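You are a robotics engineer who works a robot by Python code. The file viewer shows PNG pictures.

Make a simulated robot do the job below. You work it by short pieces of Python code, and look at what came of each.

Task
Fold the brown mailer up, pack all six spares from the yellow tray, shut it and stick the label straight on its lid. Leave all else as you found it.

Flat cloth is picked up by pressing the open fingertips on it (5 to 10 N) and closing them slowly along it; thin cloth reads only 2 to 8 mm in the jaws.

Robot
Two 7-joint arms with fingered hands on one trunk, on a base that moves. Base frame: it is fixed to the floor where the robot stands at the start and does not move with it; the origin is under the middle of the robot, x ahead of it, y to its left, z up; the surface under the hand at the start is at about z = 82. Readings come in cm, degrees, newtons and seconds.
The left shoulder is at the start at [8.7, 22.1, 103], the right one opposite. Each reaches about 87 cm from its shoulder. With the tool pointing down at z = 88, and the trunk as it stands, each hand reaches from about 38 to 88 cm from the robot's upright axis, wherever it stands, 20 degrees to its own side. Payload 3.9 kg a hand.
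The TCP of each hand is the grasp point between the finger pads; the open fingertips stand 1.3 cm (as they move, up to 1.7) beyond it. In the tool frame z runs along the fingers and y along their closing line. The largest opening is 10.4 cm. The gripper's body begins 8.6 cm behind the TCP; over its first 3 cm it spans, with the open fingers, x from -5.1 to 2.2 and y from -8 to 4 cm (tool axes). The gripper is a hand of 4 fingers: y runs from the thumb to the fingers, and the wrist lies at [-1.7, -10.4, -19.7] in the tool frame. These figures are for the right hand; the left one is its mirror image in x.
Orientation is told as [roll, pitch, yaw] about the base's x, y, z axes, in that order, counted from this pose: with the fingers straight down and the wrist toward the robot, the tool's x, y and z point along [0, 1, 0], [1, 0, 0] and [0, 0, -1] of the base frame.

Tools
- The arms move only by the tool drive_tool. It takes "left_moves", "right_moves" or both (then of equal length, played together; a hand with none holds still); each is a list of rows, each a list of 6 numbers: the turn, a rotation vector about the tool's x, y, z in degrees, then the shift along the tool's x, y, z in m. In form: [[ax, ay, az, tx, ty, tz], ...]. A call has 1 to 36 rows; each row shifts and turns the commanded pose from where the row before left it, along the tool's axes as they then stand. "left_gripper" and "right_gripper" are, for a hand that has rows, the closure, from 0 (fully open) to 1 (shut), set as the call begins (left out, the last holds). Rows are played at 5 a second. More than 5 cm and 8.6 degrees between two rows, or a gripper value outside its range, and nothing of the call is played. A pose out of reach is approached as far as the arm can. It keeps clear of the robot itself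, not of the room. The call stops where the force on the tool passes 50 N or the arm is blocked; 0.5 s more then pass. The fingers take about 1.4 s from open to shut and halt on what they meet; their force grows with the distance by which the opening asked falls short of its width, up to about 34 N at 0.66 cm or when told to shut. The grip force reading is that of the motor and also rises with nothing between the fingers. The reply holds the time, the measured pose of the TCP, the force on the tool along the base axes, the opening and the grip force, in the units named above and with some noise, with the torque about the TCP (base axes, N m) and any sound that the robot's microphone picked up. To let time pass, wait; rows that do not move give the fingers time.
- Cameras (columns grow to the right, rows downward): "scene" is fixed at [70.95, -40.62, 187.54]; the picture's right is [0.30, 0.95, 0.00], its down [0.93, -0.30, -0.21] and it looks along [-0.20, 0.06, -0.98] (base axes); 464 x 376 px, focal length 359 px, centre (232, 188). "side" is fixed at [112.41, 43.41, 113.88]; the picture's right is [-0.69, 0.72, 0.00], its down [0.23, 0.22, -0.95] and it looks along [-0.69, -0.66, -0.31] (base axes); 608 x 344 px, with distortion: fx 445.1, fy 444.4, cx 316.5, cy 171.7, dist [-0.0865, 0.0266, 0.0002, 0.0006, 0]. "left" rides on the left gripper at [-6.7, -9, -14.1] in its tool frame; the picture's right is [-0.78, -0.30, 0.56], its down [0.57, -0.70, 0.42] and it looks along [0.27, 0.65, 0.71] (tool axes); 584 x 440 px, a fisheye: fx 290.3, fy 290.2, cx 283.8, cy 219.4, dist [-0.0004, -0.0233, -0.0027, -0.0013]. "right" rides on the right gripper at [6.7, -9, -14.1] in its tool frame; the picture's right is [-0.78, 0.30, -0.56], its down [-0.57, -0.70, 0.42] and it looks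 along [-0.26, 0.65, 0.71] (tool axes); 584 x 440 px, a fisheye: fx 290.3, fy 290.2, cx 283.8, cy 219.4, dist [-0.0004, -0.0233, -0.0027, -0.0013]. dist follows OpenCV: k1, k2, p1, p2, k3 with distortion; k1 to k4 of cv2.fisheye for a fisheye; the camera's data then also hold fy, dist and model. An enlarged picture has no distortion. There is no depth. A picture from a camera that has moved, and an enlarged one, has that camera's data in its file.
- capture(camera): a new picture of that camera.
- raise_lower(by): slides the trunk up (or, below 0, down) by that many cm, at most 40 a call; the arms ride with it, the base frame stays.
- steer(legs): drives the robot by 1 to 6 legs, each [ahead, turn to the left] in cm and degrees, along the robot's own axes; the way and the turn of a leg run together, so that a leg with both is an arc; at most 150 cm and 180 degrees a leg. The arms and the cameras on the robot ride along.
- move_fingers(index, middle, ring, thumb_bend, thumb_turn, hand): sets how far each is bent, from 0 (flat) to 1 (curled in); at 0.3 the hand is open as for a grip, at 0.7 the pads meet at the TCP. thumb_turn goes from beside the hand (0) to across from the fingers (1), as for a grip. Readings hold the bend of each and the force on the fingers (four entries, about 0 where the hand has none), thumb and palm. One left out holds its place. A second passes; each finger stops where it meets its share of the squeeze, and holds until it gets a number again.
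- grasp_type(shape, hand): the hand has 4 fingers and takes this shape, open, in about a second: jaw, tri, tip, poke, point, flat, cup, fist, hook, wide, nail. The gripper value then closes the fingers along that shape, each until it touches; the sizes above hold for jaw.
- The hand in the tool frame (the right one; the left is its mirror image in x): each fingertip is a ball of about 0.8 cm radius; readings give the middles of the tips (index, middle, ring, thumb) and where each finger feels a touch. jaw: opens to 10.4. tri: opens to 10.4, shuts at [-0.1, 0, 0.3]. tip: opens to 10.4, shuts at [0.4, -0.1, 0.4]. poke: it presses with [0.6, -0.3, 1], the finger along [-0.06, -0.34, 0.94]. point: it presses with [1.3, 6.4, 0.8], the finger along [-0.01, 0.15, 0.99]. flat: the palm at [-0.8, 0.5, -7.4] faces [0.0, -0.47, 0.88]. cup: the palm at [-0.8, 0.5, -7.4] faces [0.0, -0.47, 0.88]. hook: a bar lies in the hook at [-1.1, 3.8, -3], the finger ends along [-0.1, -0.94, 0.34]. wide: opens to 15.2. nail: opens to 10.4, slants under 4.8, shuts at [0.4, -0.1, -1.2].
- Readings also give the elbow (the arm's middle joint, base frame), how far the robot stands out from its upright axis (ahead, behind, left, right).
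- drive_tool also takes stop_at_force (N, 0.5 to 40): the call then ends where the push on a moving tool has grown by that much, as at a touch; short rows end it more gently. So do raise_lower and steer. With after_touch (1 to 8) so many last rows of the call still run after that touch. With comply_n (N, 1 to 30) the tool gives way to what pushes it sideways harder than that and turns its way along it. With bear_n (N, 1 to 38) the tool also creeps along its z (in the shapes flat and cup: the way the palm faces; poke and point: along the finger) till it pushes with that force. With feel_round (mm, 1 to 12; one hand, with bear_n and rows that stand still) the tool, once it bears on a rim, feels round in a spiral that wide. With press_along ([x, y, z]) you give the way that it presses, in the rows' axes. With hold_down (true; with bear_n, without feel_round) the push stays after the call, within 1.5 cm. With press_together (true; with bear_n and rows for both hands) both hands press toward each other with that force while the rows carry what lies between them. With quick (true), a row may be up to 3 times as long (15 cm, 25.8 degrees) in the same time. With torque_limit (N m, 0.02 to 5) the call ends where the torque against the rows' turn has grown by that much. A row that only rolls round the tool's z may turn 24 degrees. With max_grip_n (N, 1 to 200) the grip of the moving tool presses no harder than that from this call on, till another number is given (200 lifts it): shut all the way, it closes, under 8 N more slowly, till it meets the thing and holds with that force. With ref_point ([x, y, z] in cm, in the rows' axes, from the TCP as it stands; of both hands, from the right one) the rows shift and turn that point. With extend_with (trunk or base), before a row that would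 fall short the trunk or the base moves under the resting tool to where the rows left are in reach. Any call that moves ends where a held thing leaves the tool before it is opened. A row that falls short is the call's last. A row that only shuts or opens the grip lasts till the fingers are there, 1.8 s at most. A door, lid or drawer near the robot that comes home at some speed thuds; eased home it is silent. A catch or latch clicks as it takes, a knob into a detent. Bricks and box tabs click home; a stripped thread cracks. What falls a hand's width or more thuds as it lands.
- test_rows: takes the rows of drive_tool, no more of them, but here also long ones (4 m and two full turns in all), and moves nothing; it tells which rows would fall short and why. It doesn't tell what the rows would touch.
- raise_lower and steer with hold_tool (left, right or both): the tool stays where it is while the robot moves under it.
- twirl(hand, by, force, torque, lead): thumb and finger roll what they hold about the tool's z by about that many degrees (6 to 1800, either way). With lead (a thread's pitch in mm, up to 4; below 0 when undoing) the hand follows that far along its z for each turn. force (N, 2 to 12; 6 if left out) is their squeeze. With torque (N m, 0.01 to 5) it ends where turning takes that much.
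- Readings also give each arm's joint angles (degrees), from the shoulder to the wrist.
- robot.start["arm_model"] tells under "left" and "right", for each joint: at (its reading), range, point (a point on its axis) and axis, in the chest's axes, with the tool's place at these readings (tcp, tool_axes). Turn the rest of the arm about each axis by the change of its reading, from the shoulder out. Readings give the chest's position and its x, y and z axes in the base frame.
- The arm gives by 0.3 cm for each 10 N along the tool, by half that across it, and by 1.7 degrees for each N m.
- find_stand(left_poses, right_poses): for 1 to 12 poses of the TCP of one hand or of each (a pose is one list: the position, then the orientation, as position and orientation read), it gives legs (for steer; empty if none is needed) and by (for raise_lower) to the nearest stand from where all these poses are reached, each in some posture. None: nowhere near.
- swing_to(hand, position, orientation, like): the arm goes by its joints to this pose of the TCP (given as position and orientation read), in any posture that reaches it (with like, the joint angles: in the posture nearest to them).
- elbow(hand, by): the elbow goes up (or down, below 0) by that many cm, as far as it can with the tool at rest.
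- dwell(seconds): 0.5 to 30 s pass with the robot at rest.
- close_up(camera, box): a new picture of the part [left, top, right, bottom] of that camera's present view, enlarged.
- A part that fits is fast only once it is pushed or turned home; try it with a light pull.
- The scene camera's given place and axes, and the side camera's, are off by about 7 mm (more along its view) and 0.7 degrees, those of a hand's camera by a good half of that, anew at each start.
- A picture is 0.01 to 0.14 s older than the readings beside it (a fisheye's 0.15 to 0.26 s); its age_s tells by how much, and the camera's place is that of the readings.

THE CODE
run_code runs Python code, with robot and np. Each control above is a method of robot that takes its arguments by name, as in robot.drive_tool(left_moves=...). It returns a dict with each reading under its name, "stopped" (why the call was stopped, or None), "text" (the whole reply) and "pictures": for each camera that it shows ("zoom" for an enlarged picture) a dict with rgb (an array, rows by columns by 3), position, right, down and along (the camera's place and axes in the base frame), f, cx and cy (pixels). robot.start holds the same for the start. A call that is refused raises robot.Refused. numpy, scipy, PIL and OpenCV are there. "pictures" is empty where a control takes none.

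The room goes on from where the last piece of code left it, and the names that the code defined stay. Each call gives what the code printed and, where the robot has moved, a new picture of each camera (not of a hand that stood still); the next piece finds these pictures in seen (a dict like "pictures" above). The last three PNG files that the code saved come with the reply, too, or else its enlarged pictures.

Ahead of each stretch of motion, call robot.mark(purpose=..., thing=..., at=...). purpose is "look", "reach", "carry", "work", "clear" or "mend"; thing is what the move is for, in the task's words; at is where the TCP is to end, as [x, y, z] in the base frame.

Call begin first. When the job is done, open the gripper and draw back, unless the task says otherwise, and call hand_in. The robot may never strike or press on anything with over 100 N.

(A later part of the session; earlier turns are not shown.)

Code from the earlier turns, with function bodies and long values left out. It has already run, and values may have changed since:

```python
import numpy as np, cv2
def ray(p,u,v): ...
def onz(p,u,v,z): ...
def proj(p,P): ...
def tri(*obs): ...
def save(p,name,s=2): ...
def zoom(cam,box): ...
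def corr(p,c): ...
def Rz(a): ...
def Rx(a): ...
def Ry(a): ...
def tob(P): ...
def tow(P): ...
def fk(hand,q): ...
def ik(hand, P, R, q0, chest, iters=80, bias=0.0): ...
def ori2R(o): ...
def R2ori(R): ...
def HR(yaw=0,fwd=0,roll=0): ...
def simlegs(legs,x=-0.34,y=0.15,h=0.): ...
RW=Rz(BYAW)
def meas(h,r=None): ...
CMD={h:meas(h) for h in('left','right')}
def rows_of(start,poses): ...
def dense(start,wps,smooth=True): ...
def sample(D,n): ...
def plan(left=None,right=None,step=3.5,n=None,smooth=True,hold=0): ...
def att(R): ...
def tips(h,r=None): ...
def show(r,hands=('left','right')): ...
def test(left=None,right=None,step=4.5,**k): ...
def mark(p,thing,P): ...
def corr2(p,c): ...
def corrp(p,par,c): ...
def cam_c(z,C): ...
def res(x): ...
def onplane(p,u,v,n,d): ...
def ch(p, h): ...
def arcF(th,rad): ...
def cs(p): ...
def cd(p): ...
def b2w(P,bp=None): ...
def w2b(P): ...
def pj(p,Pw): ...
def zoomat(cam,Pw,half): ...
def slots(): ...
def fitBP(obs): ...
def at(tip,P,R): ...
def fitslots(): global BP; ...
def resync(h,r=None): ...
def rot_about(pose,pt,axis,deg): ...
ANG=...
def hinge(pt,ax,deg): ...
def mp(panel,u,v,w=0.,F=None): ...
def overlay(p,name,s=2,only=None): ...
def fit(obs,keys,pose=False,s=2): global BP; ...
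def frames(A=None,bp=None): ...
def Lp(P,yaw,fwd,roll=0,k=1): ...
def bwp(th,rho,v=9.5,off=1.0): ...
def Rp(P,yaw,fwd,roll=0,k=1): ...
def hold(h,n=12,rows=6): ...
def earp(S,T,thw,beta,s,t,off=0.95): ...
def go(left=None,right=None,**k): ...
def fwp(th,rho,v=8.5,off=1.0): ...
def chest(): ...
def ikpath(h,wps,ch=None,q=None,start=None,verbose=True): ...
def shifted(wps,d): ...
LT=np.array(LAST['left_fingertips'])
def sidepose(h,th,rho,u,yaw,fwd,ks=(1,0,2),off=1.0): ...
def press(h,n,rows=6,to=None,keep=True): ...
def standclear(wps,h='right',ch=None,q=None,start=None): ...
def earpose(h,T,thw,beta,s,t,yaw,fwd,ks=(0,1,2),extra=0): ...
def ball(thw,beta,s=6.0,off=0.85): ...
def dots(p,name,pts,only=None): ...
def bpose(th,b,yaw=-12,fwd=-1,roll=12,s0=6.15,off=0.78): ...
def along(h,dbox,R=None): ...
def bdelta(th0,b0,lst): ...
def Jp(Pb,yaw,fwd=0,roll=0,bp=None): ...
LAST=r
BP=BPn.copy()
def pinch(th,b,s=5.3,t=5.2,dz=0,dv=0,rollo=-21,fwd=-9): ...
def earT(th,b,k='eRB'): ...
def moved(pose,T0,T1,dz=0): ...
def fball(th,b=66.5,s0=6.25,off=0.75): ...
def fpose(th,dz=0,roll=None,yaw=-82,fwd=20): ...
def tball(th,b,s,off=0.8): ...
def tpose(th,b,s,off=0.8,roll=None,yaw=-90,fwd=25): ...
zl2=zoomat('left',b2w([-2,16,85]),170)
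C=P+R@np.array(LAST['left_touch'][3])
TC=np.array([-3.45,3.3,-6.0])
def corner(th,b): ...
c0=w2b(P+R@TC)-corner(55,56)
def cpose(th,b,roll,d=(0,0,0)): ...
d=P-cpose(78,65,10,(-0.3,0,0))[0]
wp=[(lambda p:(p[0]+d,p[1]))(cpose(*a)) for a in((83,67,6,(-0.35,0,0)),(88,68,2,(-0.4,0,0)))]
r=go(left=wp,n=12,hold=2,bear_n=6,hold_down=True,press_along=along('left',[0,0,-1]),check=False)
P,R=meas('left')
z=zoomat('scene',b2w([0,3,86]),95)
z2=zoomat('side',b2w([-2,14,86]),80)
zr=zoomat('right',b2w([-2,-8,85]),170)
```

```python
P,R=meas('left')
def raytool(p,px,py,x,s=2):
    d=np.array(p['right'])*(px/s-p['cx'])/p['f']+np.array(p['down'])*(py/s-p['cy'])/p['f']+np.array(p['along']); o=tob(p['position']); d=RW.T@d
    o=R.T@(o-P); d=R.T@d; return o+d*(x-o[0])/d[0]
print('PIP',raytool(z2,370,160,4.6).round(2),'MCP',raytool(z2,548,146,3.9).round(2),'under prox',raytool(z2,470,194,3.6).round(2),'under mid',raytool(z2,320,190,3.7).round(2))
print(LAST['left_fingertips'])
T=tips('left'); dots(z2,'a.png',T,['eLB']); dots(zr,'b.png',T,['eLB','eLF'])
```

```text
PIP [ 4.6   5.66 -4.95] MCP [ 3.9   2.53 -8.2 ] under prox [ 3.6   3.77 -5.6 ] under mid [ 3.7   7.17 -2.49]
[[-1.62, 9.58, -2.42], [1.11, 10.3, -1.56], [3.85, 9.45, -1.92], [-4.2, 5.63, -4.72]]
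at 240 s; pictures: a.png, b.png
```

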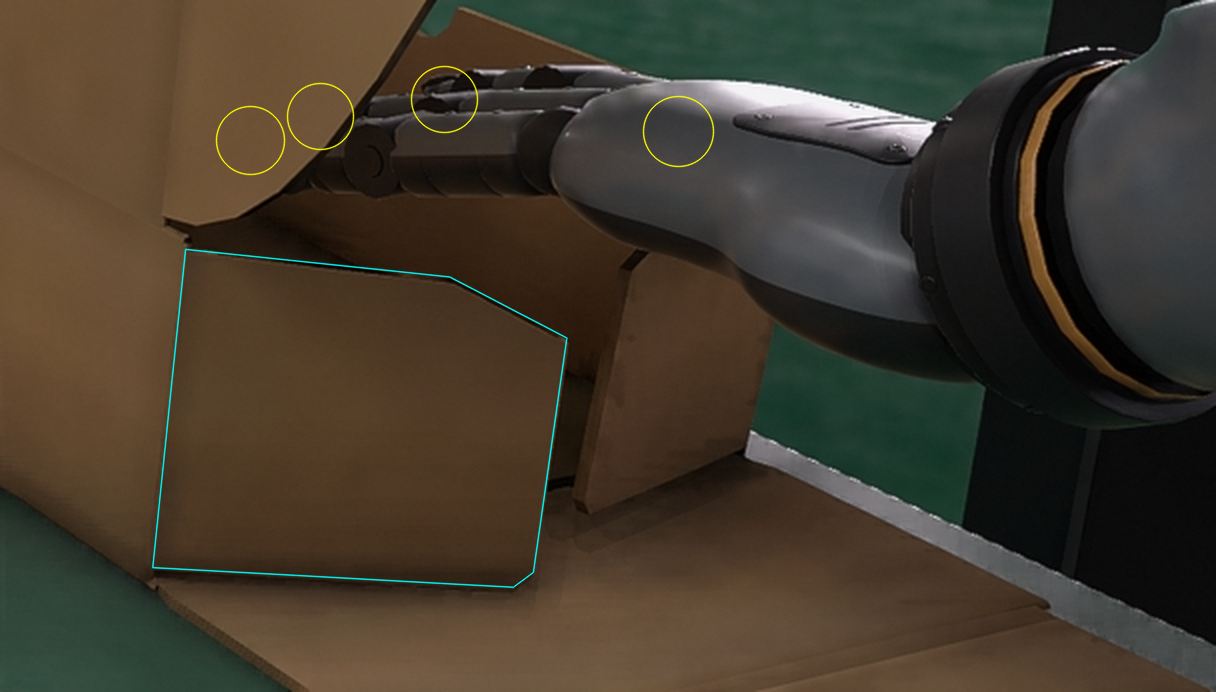

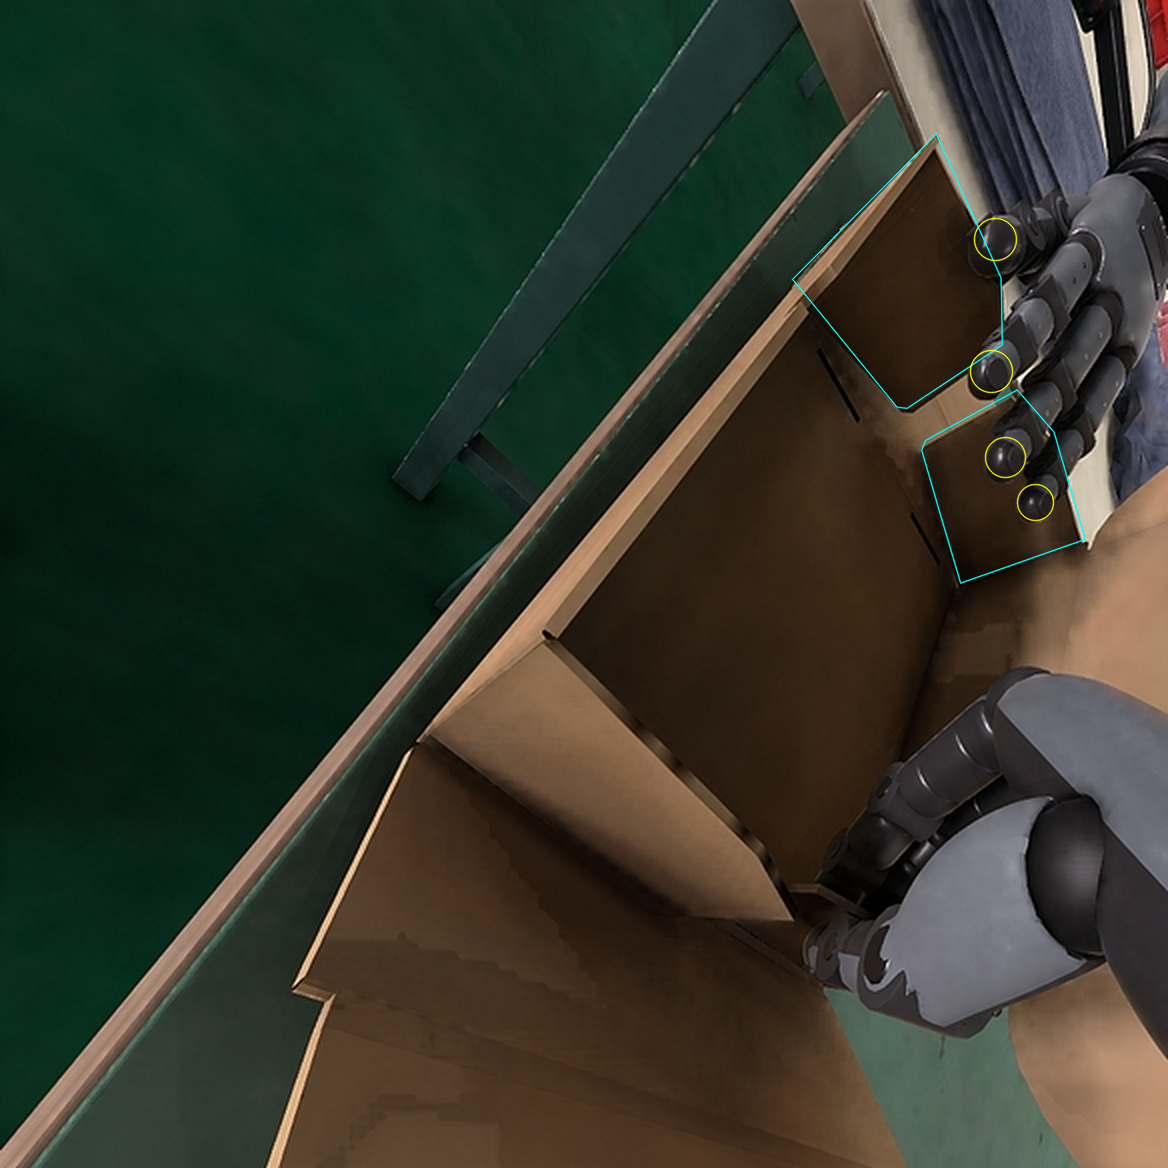

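```python
P,R=meas('left'); ANG.update(fw=87,eLF=72,oR=48)
Cw=mp('eLF',-15.8,18.03); TCc=R.T@(Cw-P); print('thumb contact in tool',TCc.round(2), w2b(Cw).round(2))
RA=np.array([[3.4,2.53,-8.2],[3.65,5.66,-4.95],[3.85,9.45,-1.92]]); RAp=np.concatenate([np.linspace(RA[0],RA[1],30),np.linspace(RA[1],RA[2],30)])
MA=np.array([[1.1,2.9,-8.2],[1.1,6.2,-4.8],[1.11,10.3,-1.56]]); MAp=np.concatenate([np.linspace(MA[0],MA[1],30),np.linspace(MA[1],MA[2],30)])
EB=np.concatenate([np.linspace(mp('eLB',16.15,12.57),mp('eLB',15.8,18.03),40),np.linspace(mp('eLB',15.8,18.03),mp('eLB',14.55,20.57),20)])
def gap(pose,A=RAp):
    X=pose[0]+A@pose[1].T; D=X[:,None]-EB[None]; d=np.linalg.norm(D,axis=2); i,j=np.unravel_index(d.argmin(),d.shape)
    return round(float(d[i,j]*np.sign(D[i,j,2])),2),w2b(EB[j]).round(1),A[i].round(1),(Rz(-BP[2])@D[i,j]/d[i,j]).round(2)
for yaw,fwd in((-90,25),(-70,33),(-62,33),(-57,34)):
    for roll in(2,-2,-6,-10):
        ps=at(TCc,Cw,HR(yaw+BP[2],fwd,roll)); print(yaw,fwd,roll,gap(ps),'mid',gap(ps,MAp)[0],'wrist',(ps[0]+ps[1]@[1.7,-10.4,-19.7]).round(1))
```

```text
thumb contact in tool [-2.68  3.48 -4.75] [-3.68 14.26 89.73]
-90 25 2 (2.75, array([ 3.5, 15.1, 89.4]), array([ 3.5,  4.4, -6.3]), array([-0.39, -0.36,  0.85])) mid 4.27 wrist [-4.5 41.4 97.6]
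-90 25 -2 (2.33, array([ 3.5, 15.1, 89.4]), array([ 3.5,  4.3, -6.4]), array([-0.41, -0.37,  0.84])) mid 3.98 wrist [-4.  41.4 97.3]
-90 25 -6 (1.92, array([ 3.5, 15.1, 89.4]), array([ 3.5,  4. , -6.6]), array([-0.45, -0.3 ,  0.84])) mid 3.69 wrist [-3.5 41.3 96.9]
-90 25 -10 (1.51, array([ 3.5, 15.1, 89.4]), array([ 3.5,  3.9, -6.7]), array([-0.51, -0.28,  0.81])) mid 3.4 wrist [-3.  41.2 96.5]
-70 33 2 (2.07, array([ 3.5, 15.1, 89.4]), array([ 3.7,  5.8, -4.8]), array([-0.33, -0.23,  0.92])) mid 3.83 wrist [-11.3  43.2  94.9]
-70 33 -2 (1.63, array([ 3.5, 15.1, 89.4]), array([ 3.7,  5.8, -4.8]), array([-0.36, -0.27,  0.89])) mid 3.57 wrist [-10.9  43.3  94.6]
-70 33 -6 (1.21, array([ 3.5, 15.1, 89.4]), array([ 3.6,  5.7, -5. ]), array([-0.49, -0.22,  0.85])) mid 3.3 wrist [-10.6  43.4  94.2]
-70 33 -10 (0.84, array([ 3.5, 15.1, 89.4]), array([ 3.6,  5.7, -5. ]), array([-0.66, -0.3 ,  0.68])) mid 3.05 wrist [-10.3  43.5  93.9]
-62 33 2 (1.87, array([ 3.7, 15. , 89.4]), array([ 3.7,  6.6, -4.2]), array([-0.22, -0.19,  0.96])) mid 3.55 wrist [-14.1  42.9  94.9]
-62 33 -2 (1.42, array([ 3.7, 15. , 89.4]), array([ 3.7,  6.6, -4.2]), array([-0.23, -0.23,  0.95])) mid 3.3 wrist [-13.8  43.1  94.6]
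-62 33 -6 (0.97, array([ 3.5, 15.1, 89.4]), array([ 3.7,  6.4, -4.3]), array([-0.24, -0.22,  0.94])) mid 3.05 wrist [-13.5  43.2  94.2]
-62 33 -10 (0.55, array([ 3.5, 15.1, 89.4]), array([ 3.7,  6.4, -4.3]), array([-0.39, -0.37,  0.84])) mid 2.82 wrist [-13.2  43.3  93.9]
-57 34 2 (1.78, array([ 4.2, 14.8, 89.5]), array([ 3.7,  7.5, -3.5]), array([-0.17, -0.24,  0.96])) mid 3.39 wrist [-15.8  42.6  94.5]
-57 34 -2 (1.33, array([ 4.3, 14.7, 89.5]), array([ 3.7,  7.5, -3.5]), array([-0.26, -0.24,  0.93])) mid 3.14 wrist [-15.5  42.8  94.2]
-57 34 -6 (0.88, array([ 3.9, 14.9, 89.4]), array([ 3.7,  7.2, -3.7]), array([-0.14, -0.24,  0.96])) mid 2.9 wrist [-15.3  42.9  93.9]
-57 34 -10 (0.45, array([ 3.8, 15. , 89.4]), array([ 3.7,  7.1, -3.8]), array([-0.17, -0.29,  0.94])) mid 2.67 wrist [-15.   43.   93.5]
at 240 s; pictures: none, as the robot has not moved
```

```python
resync('left'); P,R=CMD['left']; Cc=P+R@TCc
wp=[at(TCc,Cc,HR(y+BP[2],f,ro)) for y,f,ro in((-78,27,0),(-66,29.5,-5),(-57,31,-11.5))]
print(gap(at(TCc,Cw,wp[-1][1]))); test(left=wp,step=3)
mark('work','left ears of the mailer: hold both down',wp[-1][0])
r=go(left=wp,n=14,hold=3,bear_n=9,hold_down=True,press_along=along('left',[0,0,-1]),check=False)
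P,R=meas('left'); print('contacts',[None if t is None else w2b(P+R@np.array(t)).round(2) for t in r.get('left_touch',[])], r['left_fingertips'], gap((P,R)))
z=zoomat('scene',b2w([0,3,86]),95); z2=zoomat('side',b2w([-2,14,86]),80); zr=zoomat('right',b2w([0,14,88]),60)
overlay(z,'a.png'); overlay(z2,'b.png',only=['eLF','eLB','fw','base','oL']); save(zr,'c.png')
```

```text
(0.14, array([ 3.5, 15.1, 89.4]), array([ 3.7,  6.8, -4. ]), array([-0.09, -0.38,  0.92]))
every row is in reach
left fingertips at the last pose, as now bent (base frame): [[45.5, 14.5, 90.1], [48.2, 13.8, 89.3], [50.7, 15.2, 88.7], [42.3, 18.6, 90.6]]
t 244.1 stopped None {}
left [-9.29 24.12 82.71] [-62.8  31.3 -11.8] cmd-meas [0. 0. 0.] F [4.1 2.1 7.7] open 9.59 ff [0.0, 0.0, 0.1, 0.0, 8.0, 0.0] elb [-48.  43. 103.] q [ 16.  45. -15.  78. 115. -61. -69.]
  > left_mean force: [2.31, -0.28, 6.58]
  > left_touch: [-, -, -, [-3.78, 3.9, -4.91]]
  > right_mean force: [-0.86, 0.27, 8.74]
  > right_touch: [[0.73, -0.11, 0.31], [-1.03, 0.01, 0.42], [-3.02, 0.07, 0.09], [0.01, -0.45, 0.14]]
  > left joints allow a turn about the tool's z of: [120.0, -30.0]
contacts [None, None, None, array([-4.16, 13.49, 89.58])] [[-1.62, 9.58, -2.42], [1.11, 10.3, -1.56], [3.88, 9.78, -2.49], [-4.14, 5.51, -4.7]] (-0.48, array([ 3.1, 15.4, 89.1]), array([ 3.7,  6.3, -4.4]), array([ 0.61,  0.58, -0.55]))
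at 244 s; pictures: scene, left, side, a.png, b.png, c.png
```

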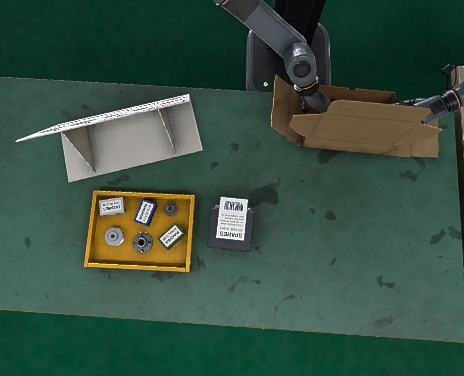

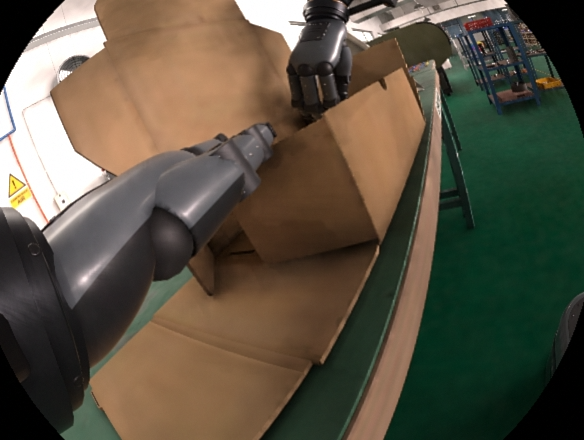

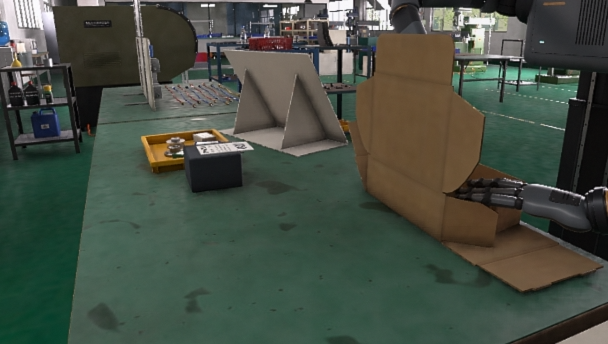

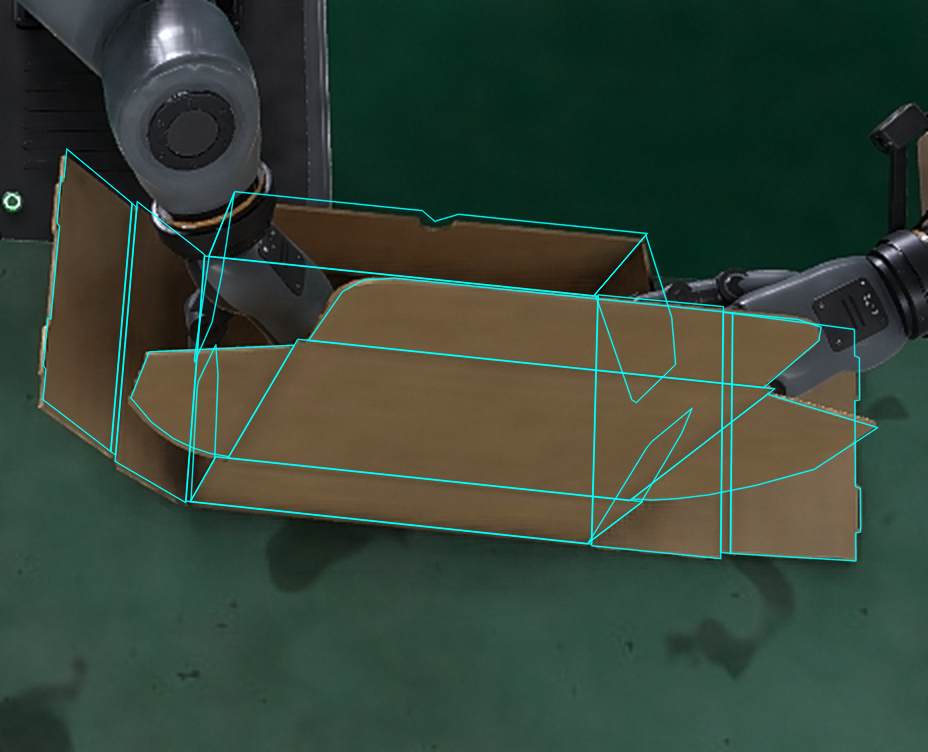

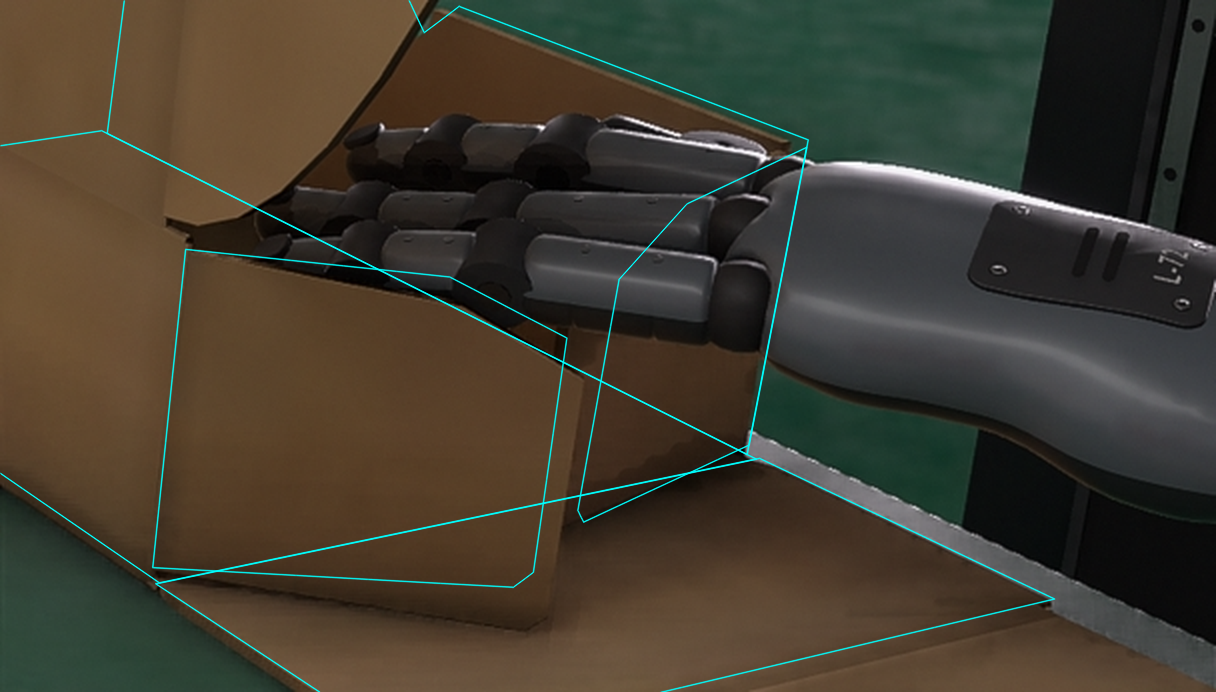

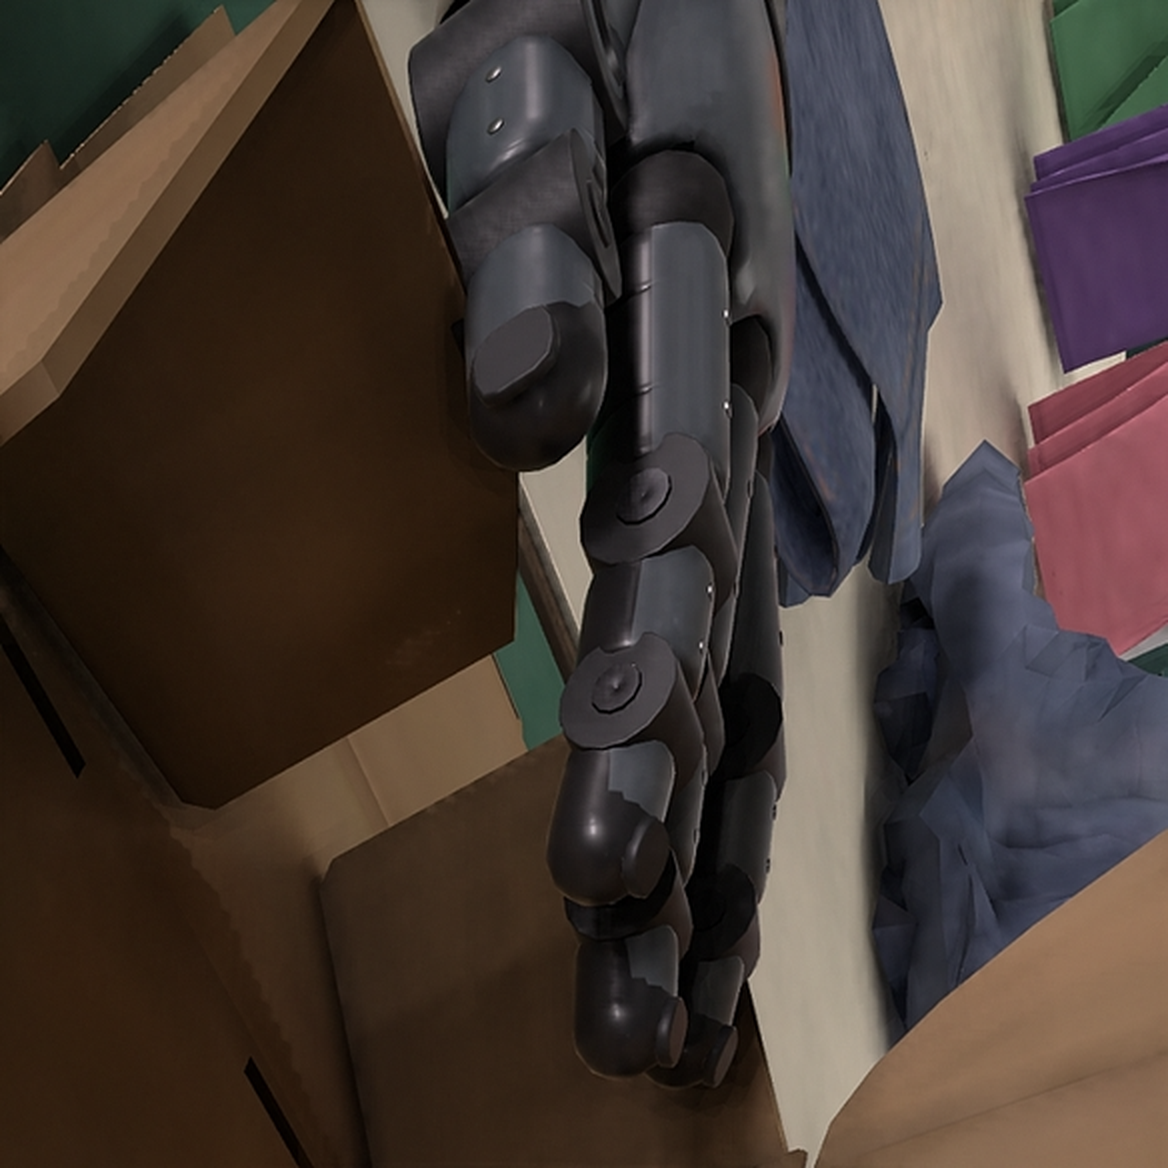

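```python
resync('left'); P,R=CMD['left']; TCc=np.array([-3.6,3.8,-4.75]); Cc=P+R@TCc; print(w2b(Cc).round(2))
def piv(y,f,ro,d=(0,0,0)): return at(TCc,Cc+Rz(BP[2])@np.array(d,float),HR(y+BP[2],f,ro))
wp=[piv(-58,31,-2,(0,-0.1,0)),piv(-52,31,7,(0,-0.3,0)),piv(-40,31,8,(0,-0.55,0)),piv(-29,31,7,(0,-0.75,0))]
for P1,R1 in wp: print(np.round([w2b(P1+R1@t) for t in list(LT)+[np.array([3.5,6,0])]],1).tolist())
test(left=wp,step=3)
mark('mend','left back ear of the mailer',wp[-1][0])
r=go(left=wp,n=16,hold=2,bear_n=6,hold_down=True,press_along=along('left',[0,0,-1]),check=False)
P,R=meas('left'); print('contacts',[None if t is None else w2b(P+R@np.array(t)).round(2) for t in r.get('left_touch',[])], r['left_fingertips'])
ANG.update(fw=90,eLF=86,eLB=54)
z=zoomat('scene',b2w([0,3,86]),95); z2=zoomat('side',b2w([-2,14,86]),80); zr=zoomat('right',b2w([0,14,87]),70)
overlay(z,'a.png'); dots(z2,'b.png',[P+R@np.array([3.5,6,0])],only=['eLF','eLB','fw','base','oL']); overlay(zr,'c.png',only=['eLF','eLB','base'])
```

```text
[-4.14 13.47 89.16]
[[0.8, 9.2, 90.0], [3.7, 9.8, 90.0], [5.6, 12.0, 89.9], [-3.8, 11.7, 90.0], [4.1, 13.4, 86.0]]
[[1.0, 9.5, 90.3], [3.9, 10.3, 90.7], [5.5, 12.7, 91.0], [-3.7, 11.5, 89.9], [4.4, 14.3, 87.1]]
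[[1.7, 10.4, 90.4], [4.2, 11.8, 90.8], [5.4, 14.5, 91.2], [-3.4, 11.3, 89.9], [4.0, 15.8, 87.2]]
[[2.1, 11.3, 90.3], [4.3, 13.2, 90.7], [4.9, 16.1, 91.0], [-3.1, 11.3, 89.9], [3.2, 17.1, 87.1]]
every row is in reach
left fingertips at the last pose, as now bent (base frame): [[47.2, 15.7, 89.9], [50.0, 16.4, 89.9], [51.7, 18.8, 90.7], [42.4, 17.9, 89.6]]
t 248.2 stopped None {}
left [-9.4  25.66 83.48] [-35.3  31.    6.3] cmd-meas [0. 0. 0.] F [-0.6  1.4  7.4] open 9.59 ff [0.0, 0.0, 0.0, 0.0, 7.9, 0.0] elb [-58.  44. 102.] q [ -6.  46. -17. 109.  64. -20. -31.]
  > left_mean force: [0.14, 1.38, 6.77]
  > left_touch: [-, -, -, [-3.54, 4.69, -4.72]]
  > right_mean force: [-0.4, -0.31, 8.33]
  > right_touch: [[0.69, -0.14, 0.28], [-1.16, 0.03, 0.39], [-2.99, 0.05, 0.1], [0.0, -0.35, 0.19]]
  > left joints allow a turn about the tool's z of: [290.0, -50.0]
contacts [None, None, None, array([-3.51, 12.53, 89.52])] [[-1.62, 9.58, -2.42], [1.08, 10.36, -1.74], [3.91, 9.66, -2.38], [-3.48, 5.81, -4.71]]
at 248 s; pictures: scene, left, side, a.png, b.png, c.png
```

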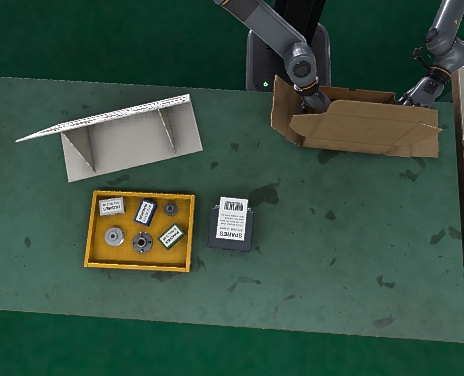

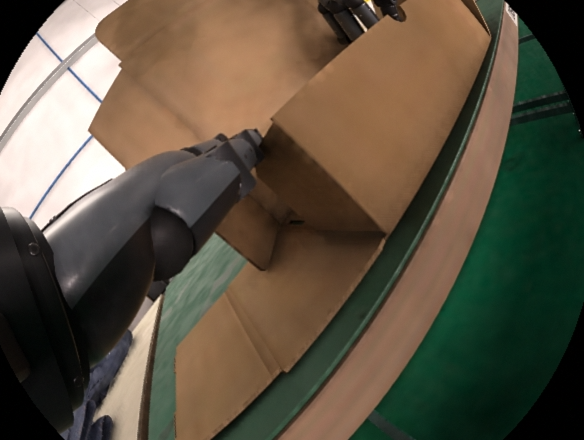

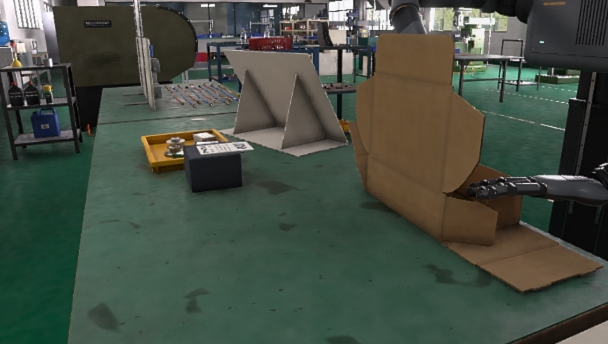

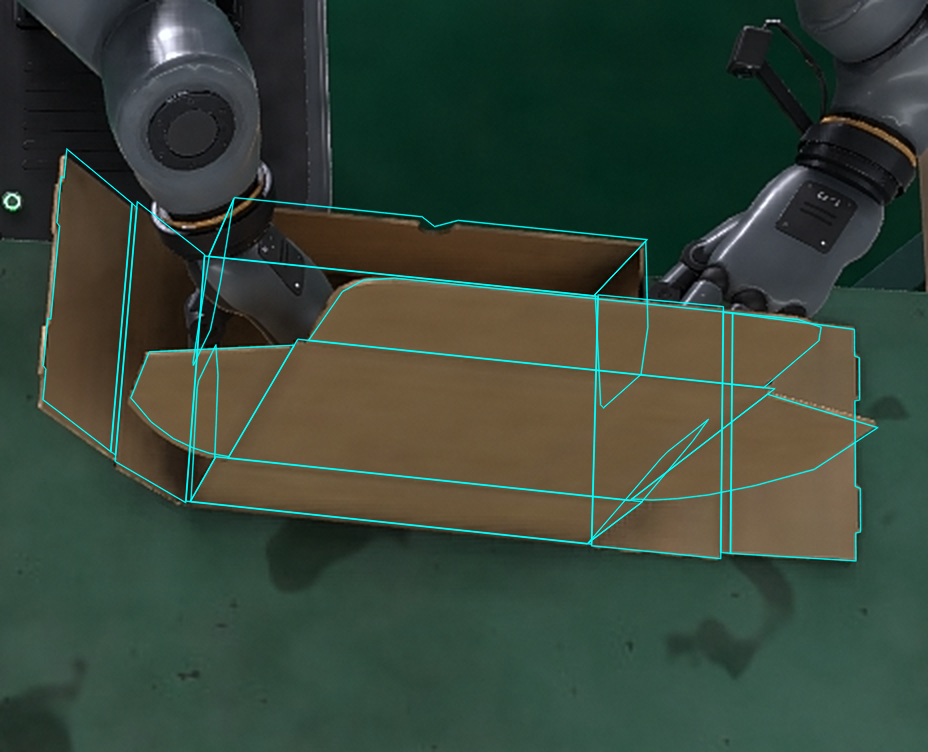

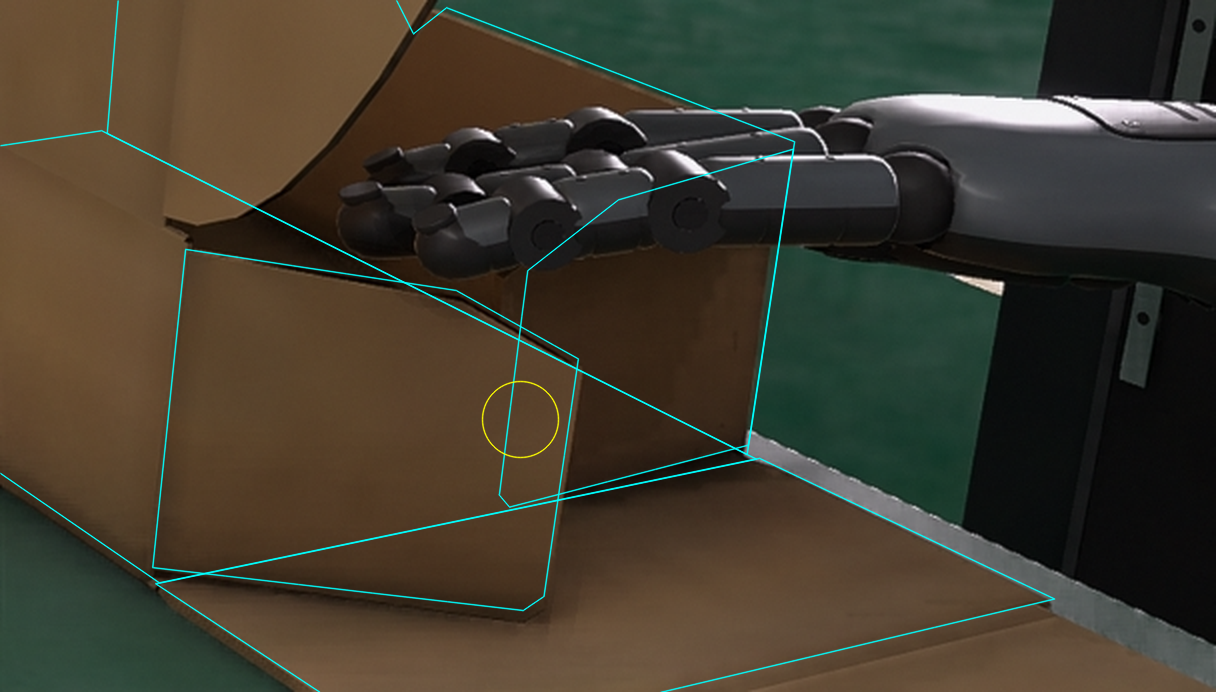

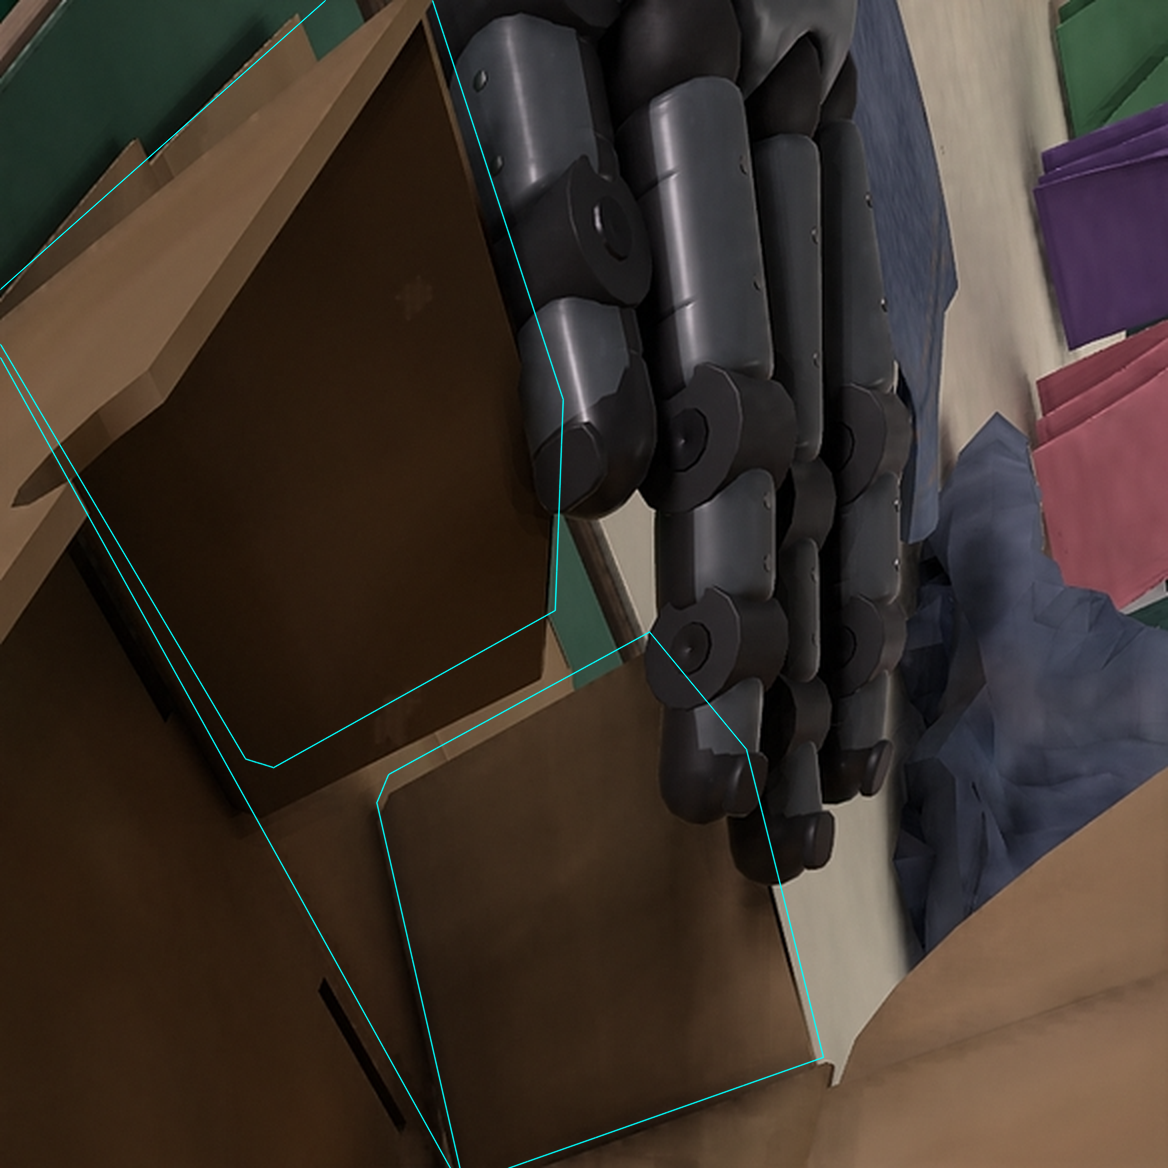

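```python
resync('left'); P,R=CMD['left']; TCc=np.array([-3.4,4.5,-4.5]); Cc=P+R@TCc; print(w2b(Cc).round(2),att(R))
wp=[piv(-26,31,6.5,(0,0.9,0))]
RC=np.array([3.65,7.4,-0.55]); print(w2b(wp[0][0]+wp[0][1]@RC).round(1))
r=go(left=wp,n=4,bear_n=6,hold_down=True,press_along=along('left',[0,0,-1]),check=False)
r=robot.move_fingers(hand='left',ring=0.22); LAST=r
print(r['left_bend'],r['left_fingertips'],r['left_finger forces'],r['left_ft_force'],r.get('left_touch'))
T=tips('left'); print(np.round([w2b(t) for t in T],1))
ANG.update(eLB=51,eLF=80)
z2=zoomat('side',b2w([-2,14,86]),80); zr=zoomat('right',b2w([0,14,87]),70); zl=zoomat('left',b2w([2,15,86]),110)
dots(z2,'a.png',T,only=['eLF','eLB','fw','base','oL']); overlay(zr,'b.png',only=['eLF','eLB','base']); save(zl,'c.png',1.5)
```

```text
[-3.42 12.59 89.01] [-35.21  30.72   6.92]
[ 3.8 18.  87.9]
t 249.6 stopped None {}
left [-9.44 26.42 83.36] [-31.5  31.1   6.1] cmd-meas [0. 0. 0.] F [ 0.4 -1.3  4.6] open 9.59 ff [0.0, 0.0, 0.0, 0.0, 5.1, 0.0] elb [-60.  43. 100.] q [ -8.  42. -14. 110.  56. -21. -27.]
  > left_touch: [-, -, -, [-3.57, 5.07, -4.25]]
  > right_touch: [[0.67, -0.16, 0.33], [-1.17, -0.02, 0.34], [-2.98, 0.06, 0.14], [0.08, -0.33, 0.09]]
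  > left joints allow a turn about the tool's z of: [10.0, -40.0]
[0.0, 0.0, 0.22, 0.74, 0.0] [[-1.62, 9.58, -2.42], [1.2, 10.5, -1.93], [3.58, 7.11, -0.43], [-3.52, 5.73, -4.66]] [0.0, 0.0, 0.0, 0.1, 5.2, 0.1] [0.1, -0.4, 6.3] [None, None, None, [-3.6, 5.1, -4.27]]
[[ 2.3 12.6 90.2]
 [ 4.4 14.7 90.5]
 [ 3.7 18.  87.8]
 [-2.5 12.8 89.9]]
at 251 s; pictures: scene, left, side, a.png, b.png, c.png
```

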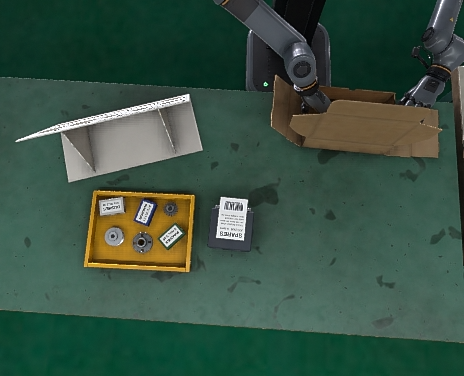

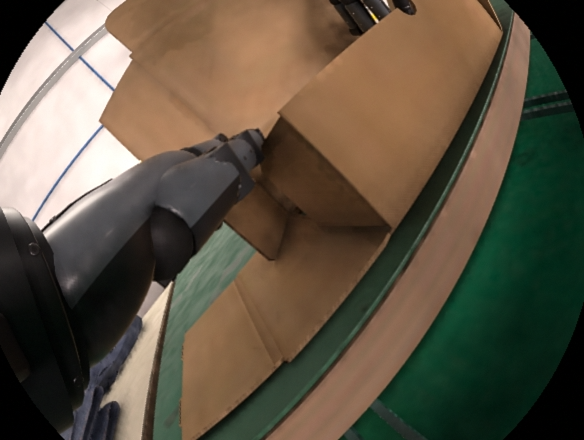

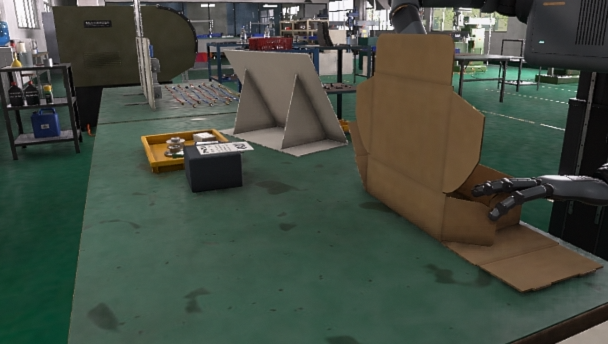

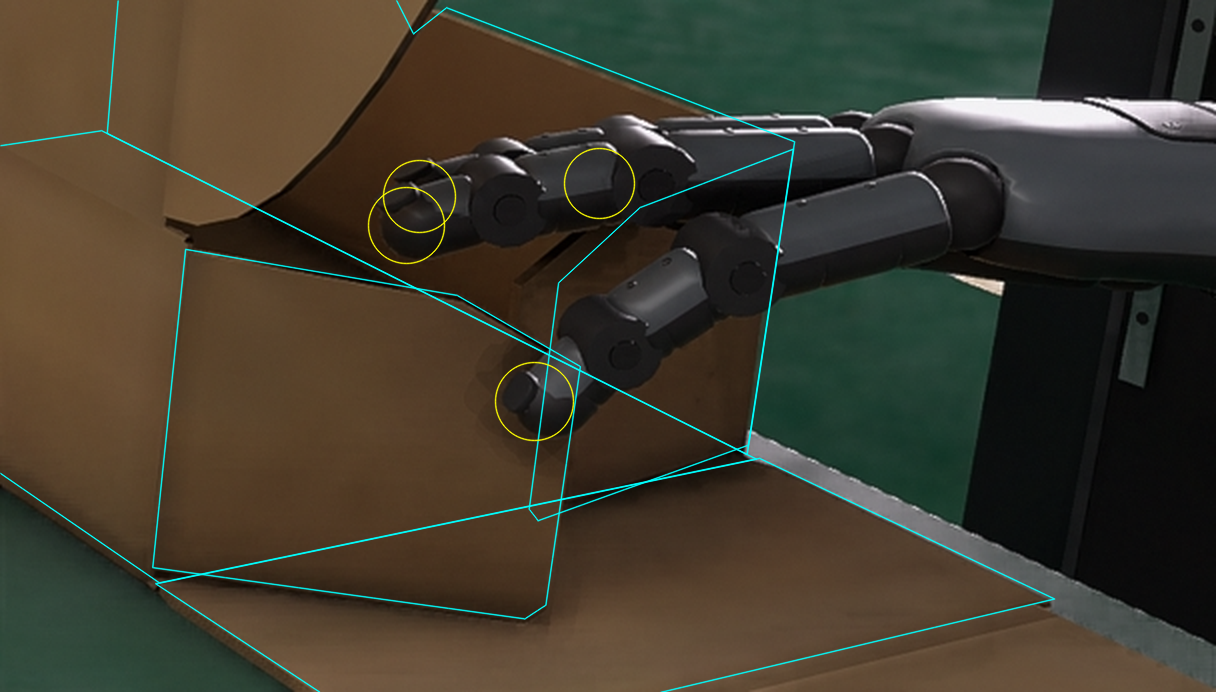

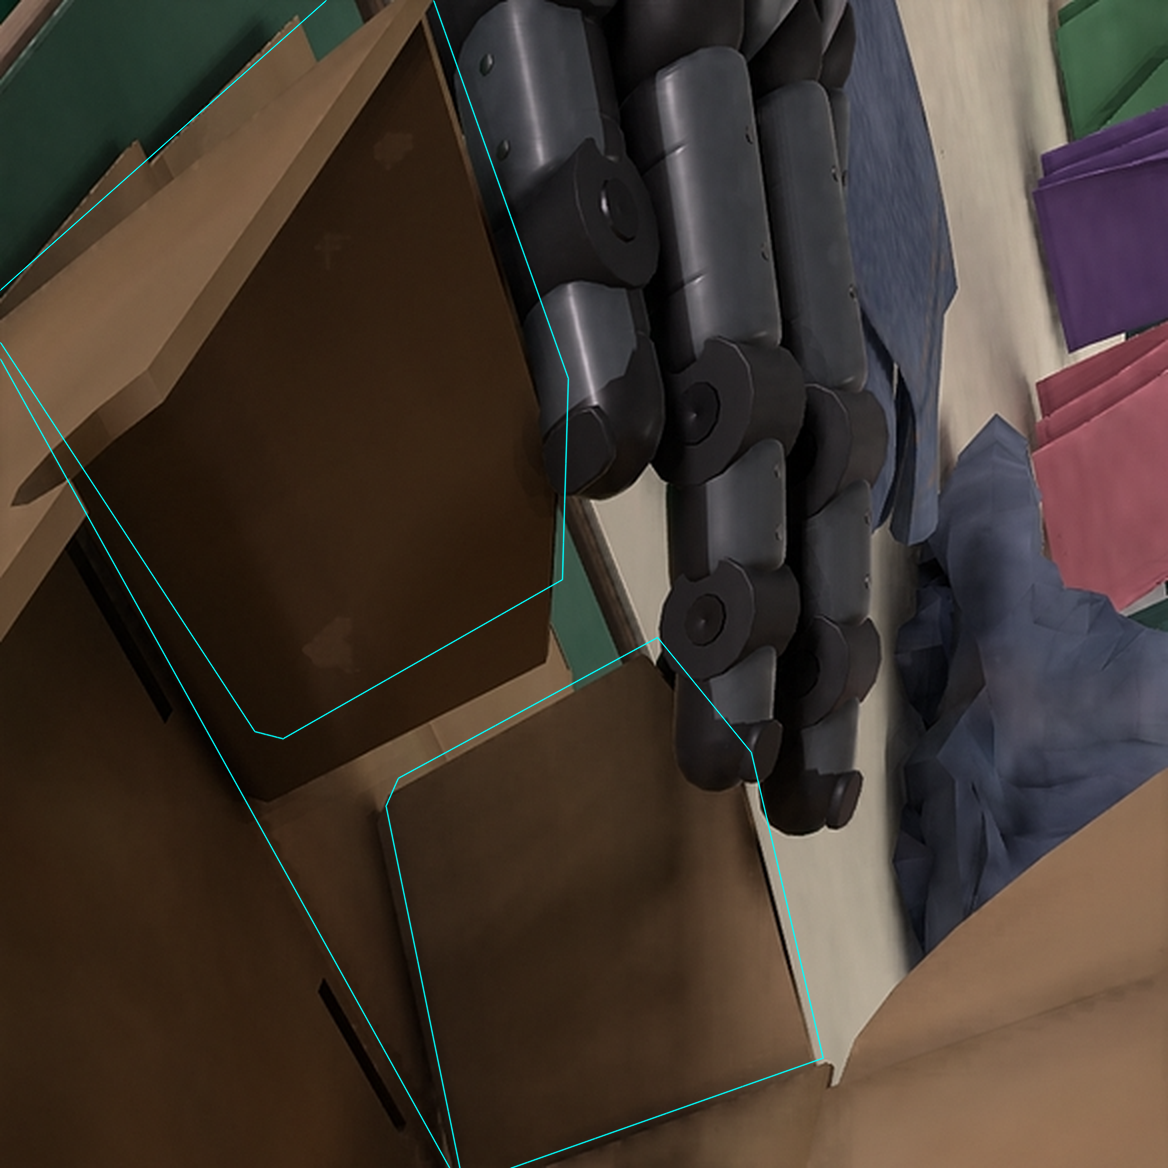

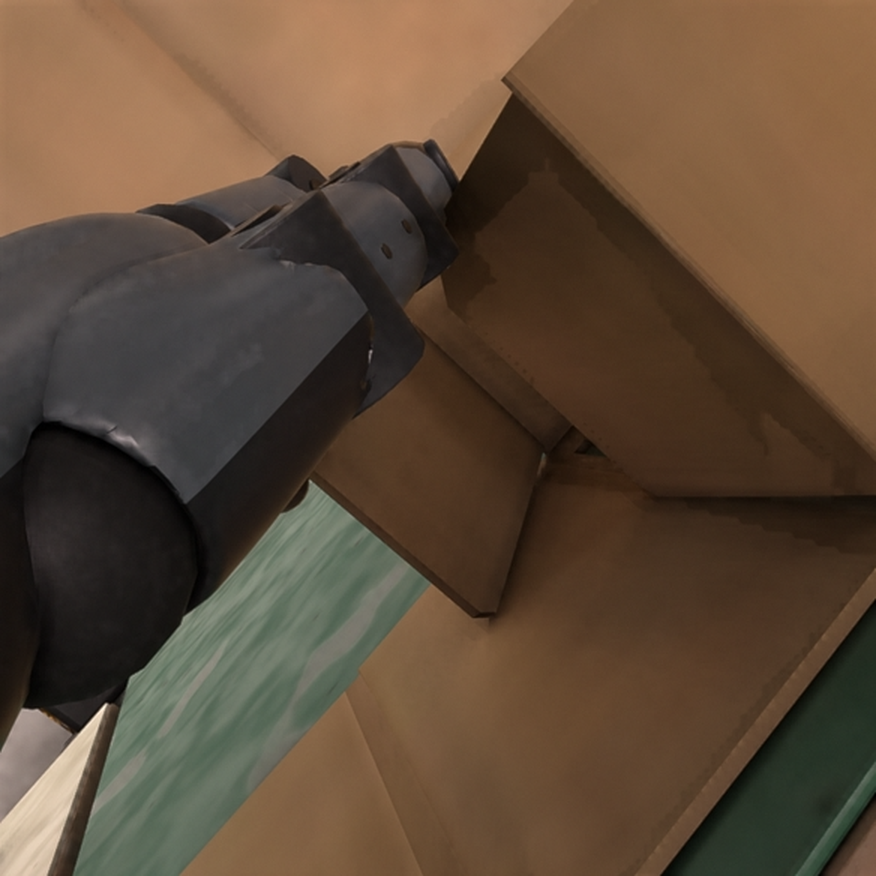

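```python
resync('left'); P,R=CMD['left']; TCc=np.array([-3.4,4.5,-4.5]); Cc=P+R@TCc; print(w2b(Cc).round(2),att(R))
RC=np.array(LAST['left_fingertips'][2])
wp=[piv(-30,31,6.5,(0,-0.7,0)),piv(-42,30,6,(0,-1.1,0)),piv(-53,29,5,(0,-1.2,0))]
print([w2b(p+R_@RC).round(1) for p,R_ in wp])
mark('work','left back ear of the mailer',wp[-1][0])
r=go(left=wp,n=16,hold=2,bear_n=6,hold_down=True,press_along=along('left',[0,0,-1]),check=False)
P,R=meas('left'); print('contacts',[None if t is None else w2b(P+R@np.array(t)).round(2) for t in r.get('left_touch',[])], r['left_fingertips'])
T=tips('left'); print(np.round([w2b(t) for t in T],1))
ANG.update(eLB=90,eLF=90,oL=28)
z=zoomat('scene',b2w([0,3,86]),95); z2=zoomat('side',b2w([-2,14,86]),100); zr=zoomat('right',b2w([0,14,87]),70)
overlay(z,'a.png'); dots(z2,'b.png',T,only=['eLF','eLB','fw','base','oL','iL']); overlay(zr,'c.png',only=['eLF','eLB','base'])
```

```text
[-3.3  13.42 88.97] [-31.66  30.96   6.49]
[array([ 4. , 16.8, 87.6]), array([ 4.7, 14.8, 87.5]), array([ 5. , 13.1, 87.3])]
t 254.3 stopped None {}
left [-7.91 25.04 83.37] [-57.8  29.4   4.4] cmd-meas [0. 0. 0.] F [0.3 6.1 6.2] open 3.13 ff [0.0, 0.0, 5.2, 0.1, 6.2, 0.0] elb [-51.  44. 103.] q [  9.  49. -15.  92. 107. -46. -72.]
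  > left_mean force: [2.18, 5.11, 5.94]
  > left_touch: [-, -, [3.2, 7.99, 0.22], [-3.43, 5.38, -4.36]]
  > right_mean force: [-0.21, -0.2, 8.52]
  > right_touch: [[0.66, -0.09, 0.3], [-1.09, -0.04, 0.38], [-2.94, 0.03, 0.02], [0.08, -0.37, 0.24]]
  > left joints allow a turn about the tool's z of: [150.0, -20.0]
contacts [None, None, array([ 5.37, 12.75, 87.34]), array([-2.79, 12.1 , 89.52])] [[-1.62, 9.58, -2.42], [1.2, 10.5, -1.93], [3.64, 7.16, -0.33], [-3.18, 5.78, -4.67]]
[[ 1.5  9.6 90. ]
 [ 4.3 10.5 90.3]
 [ 5.1 13.8 87.4]
 [-2.5 12.1 90. ]]
at 254 s; pictures: scene, left, side, a.png, b.png, c.png
```

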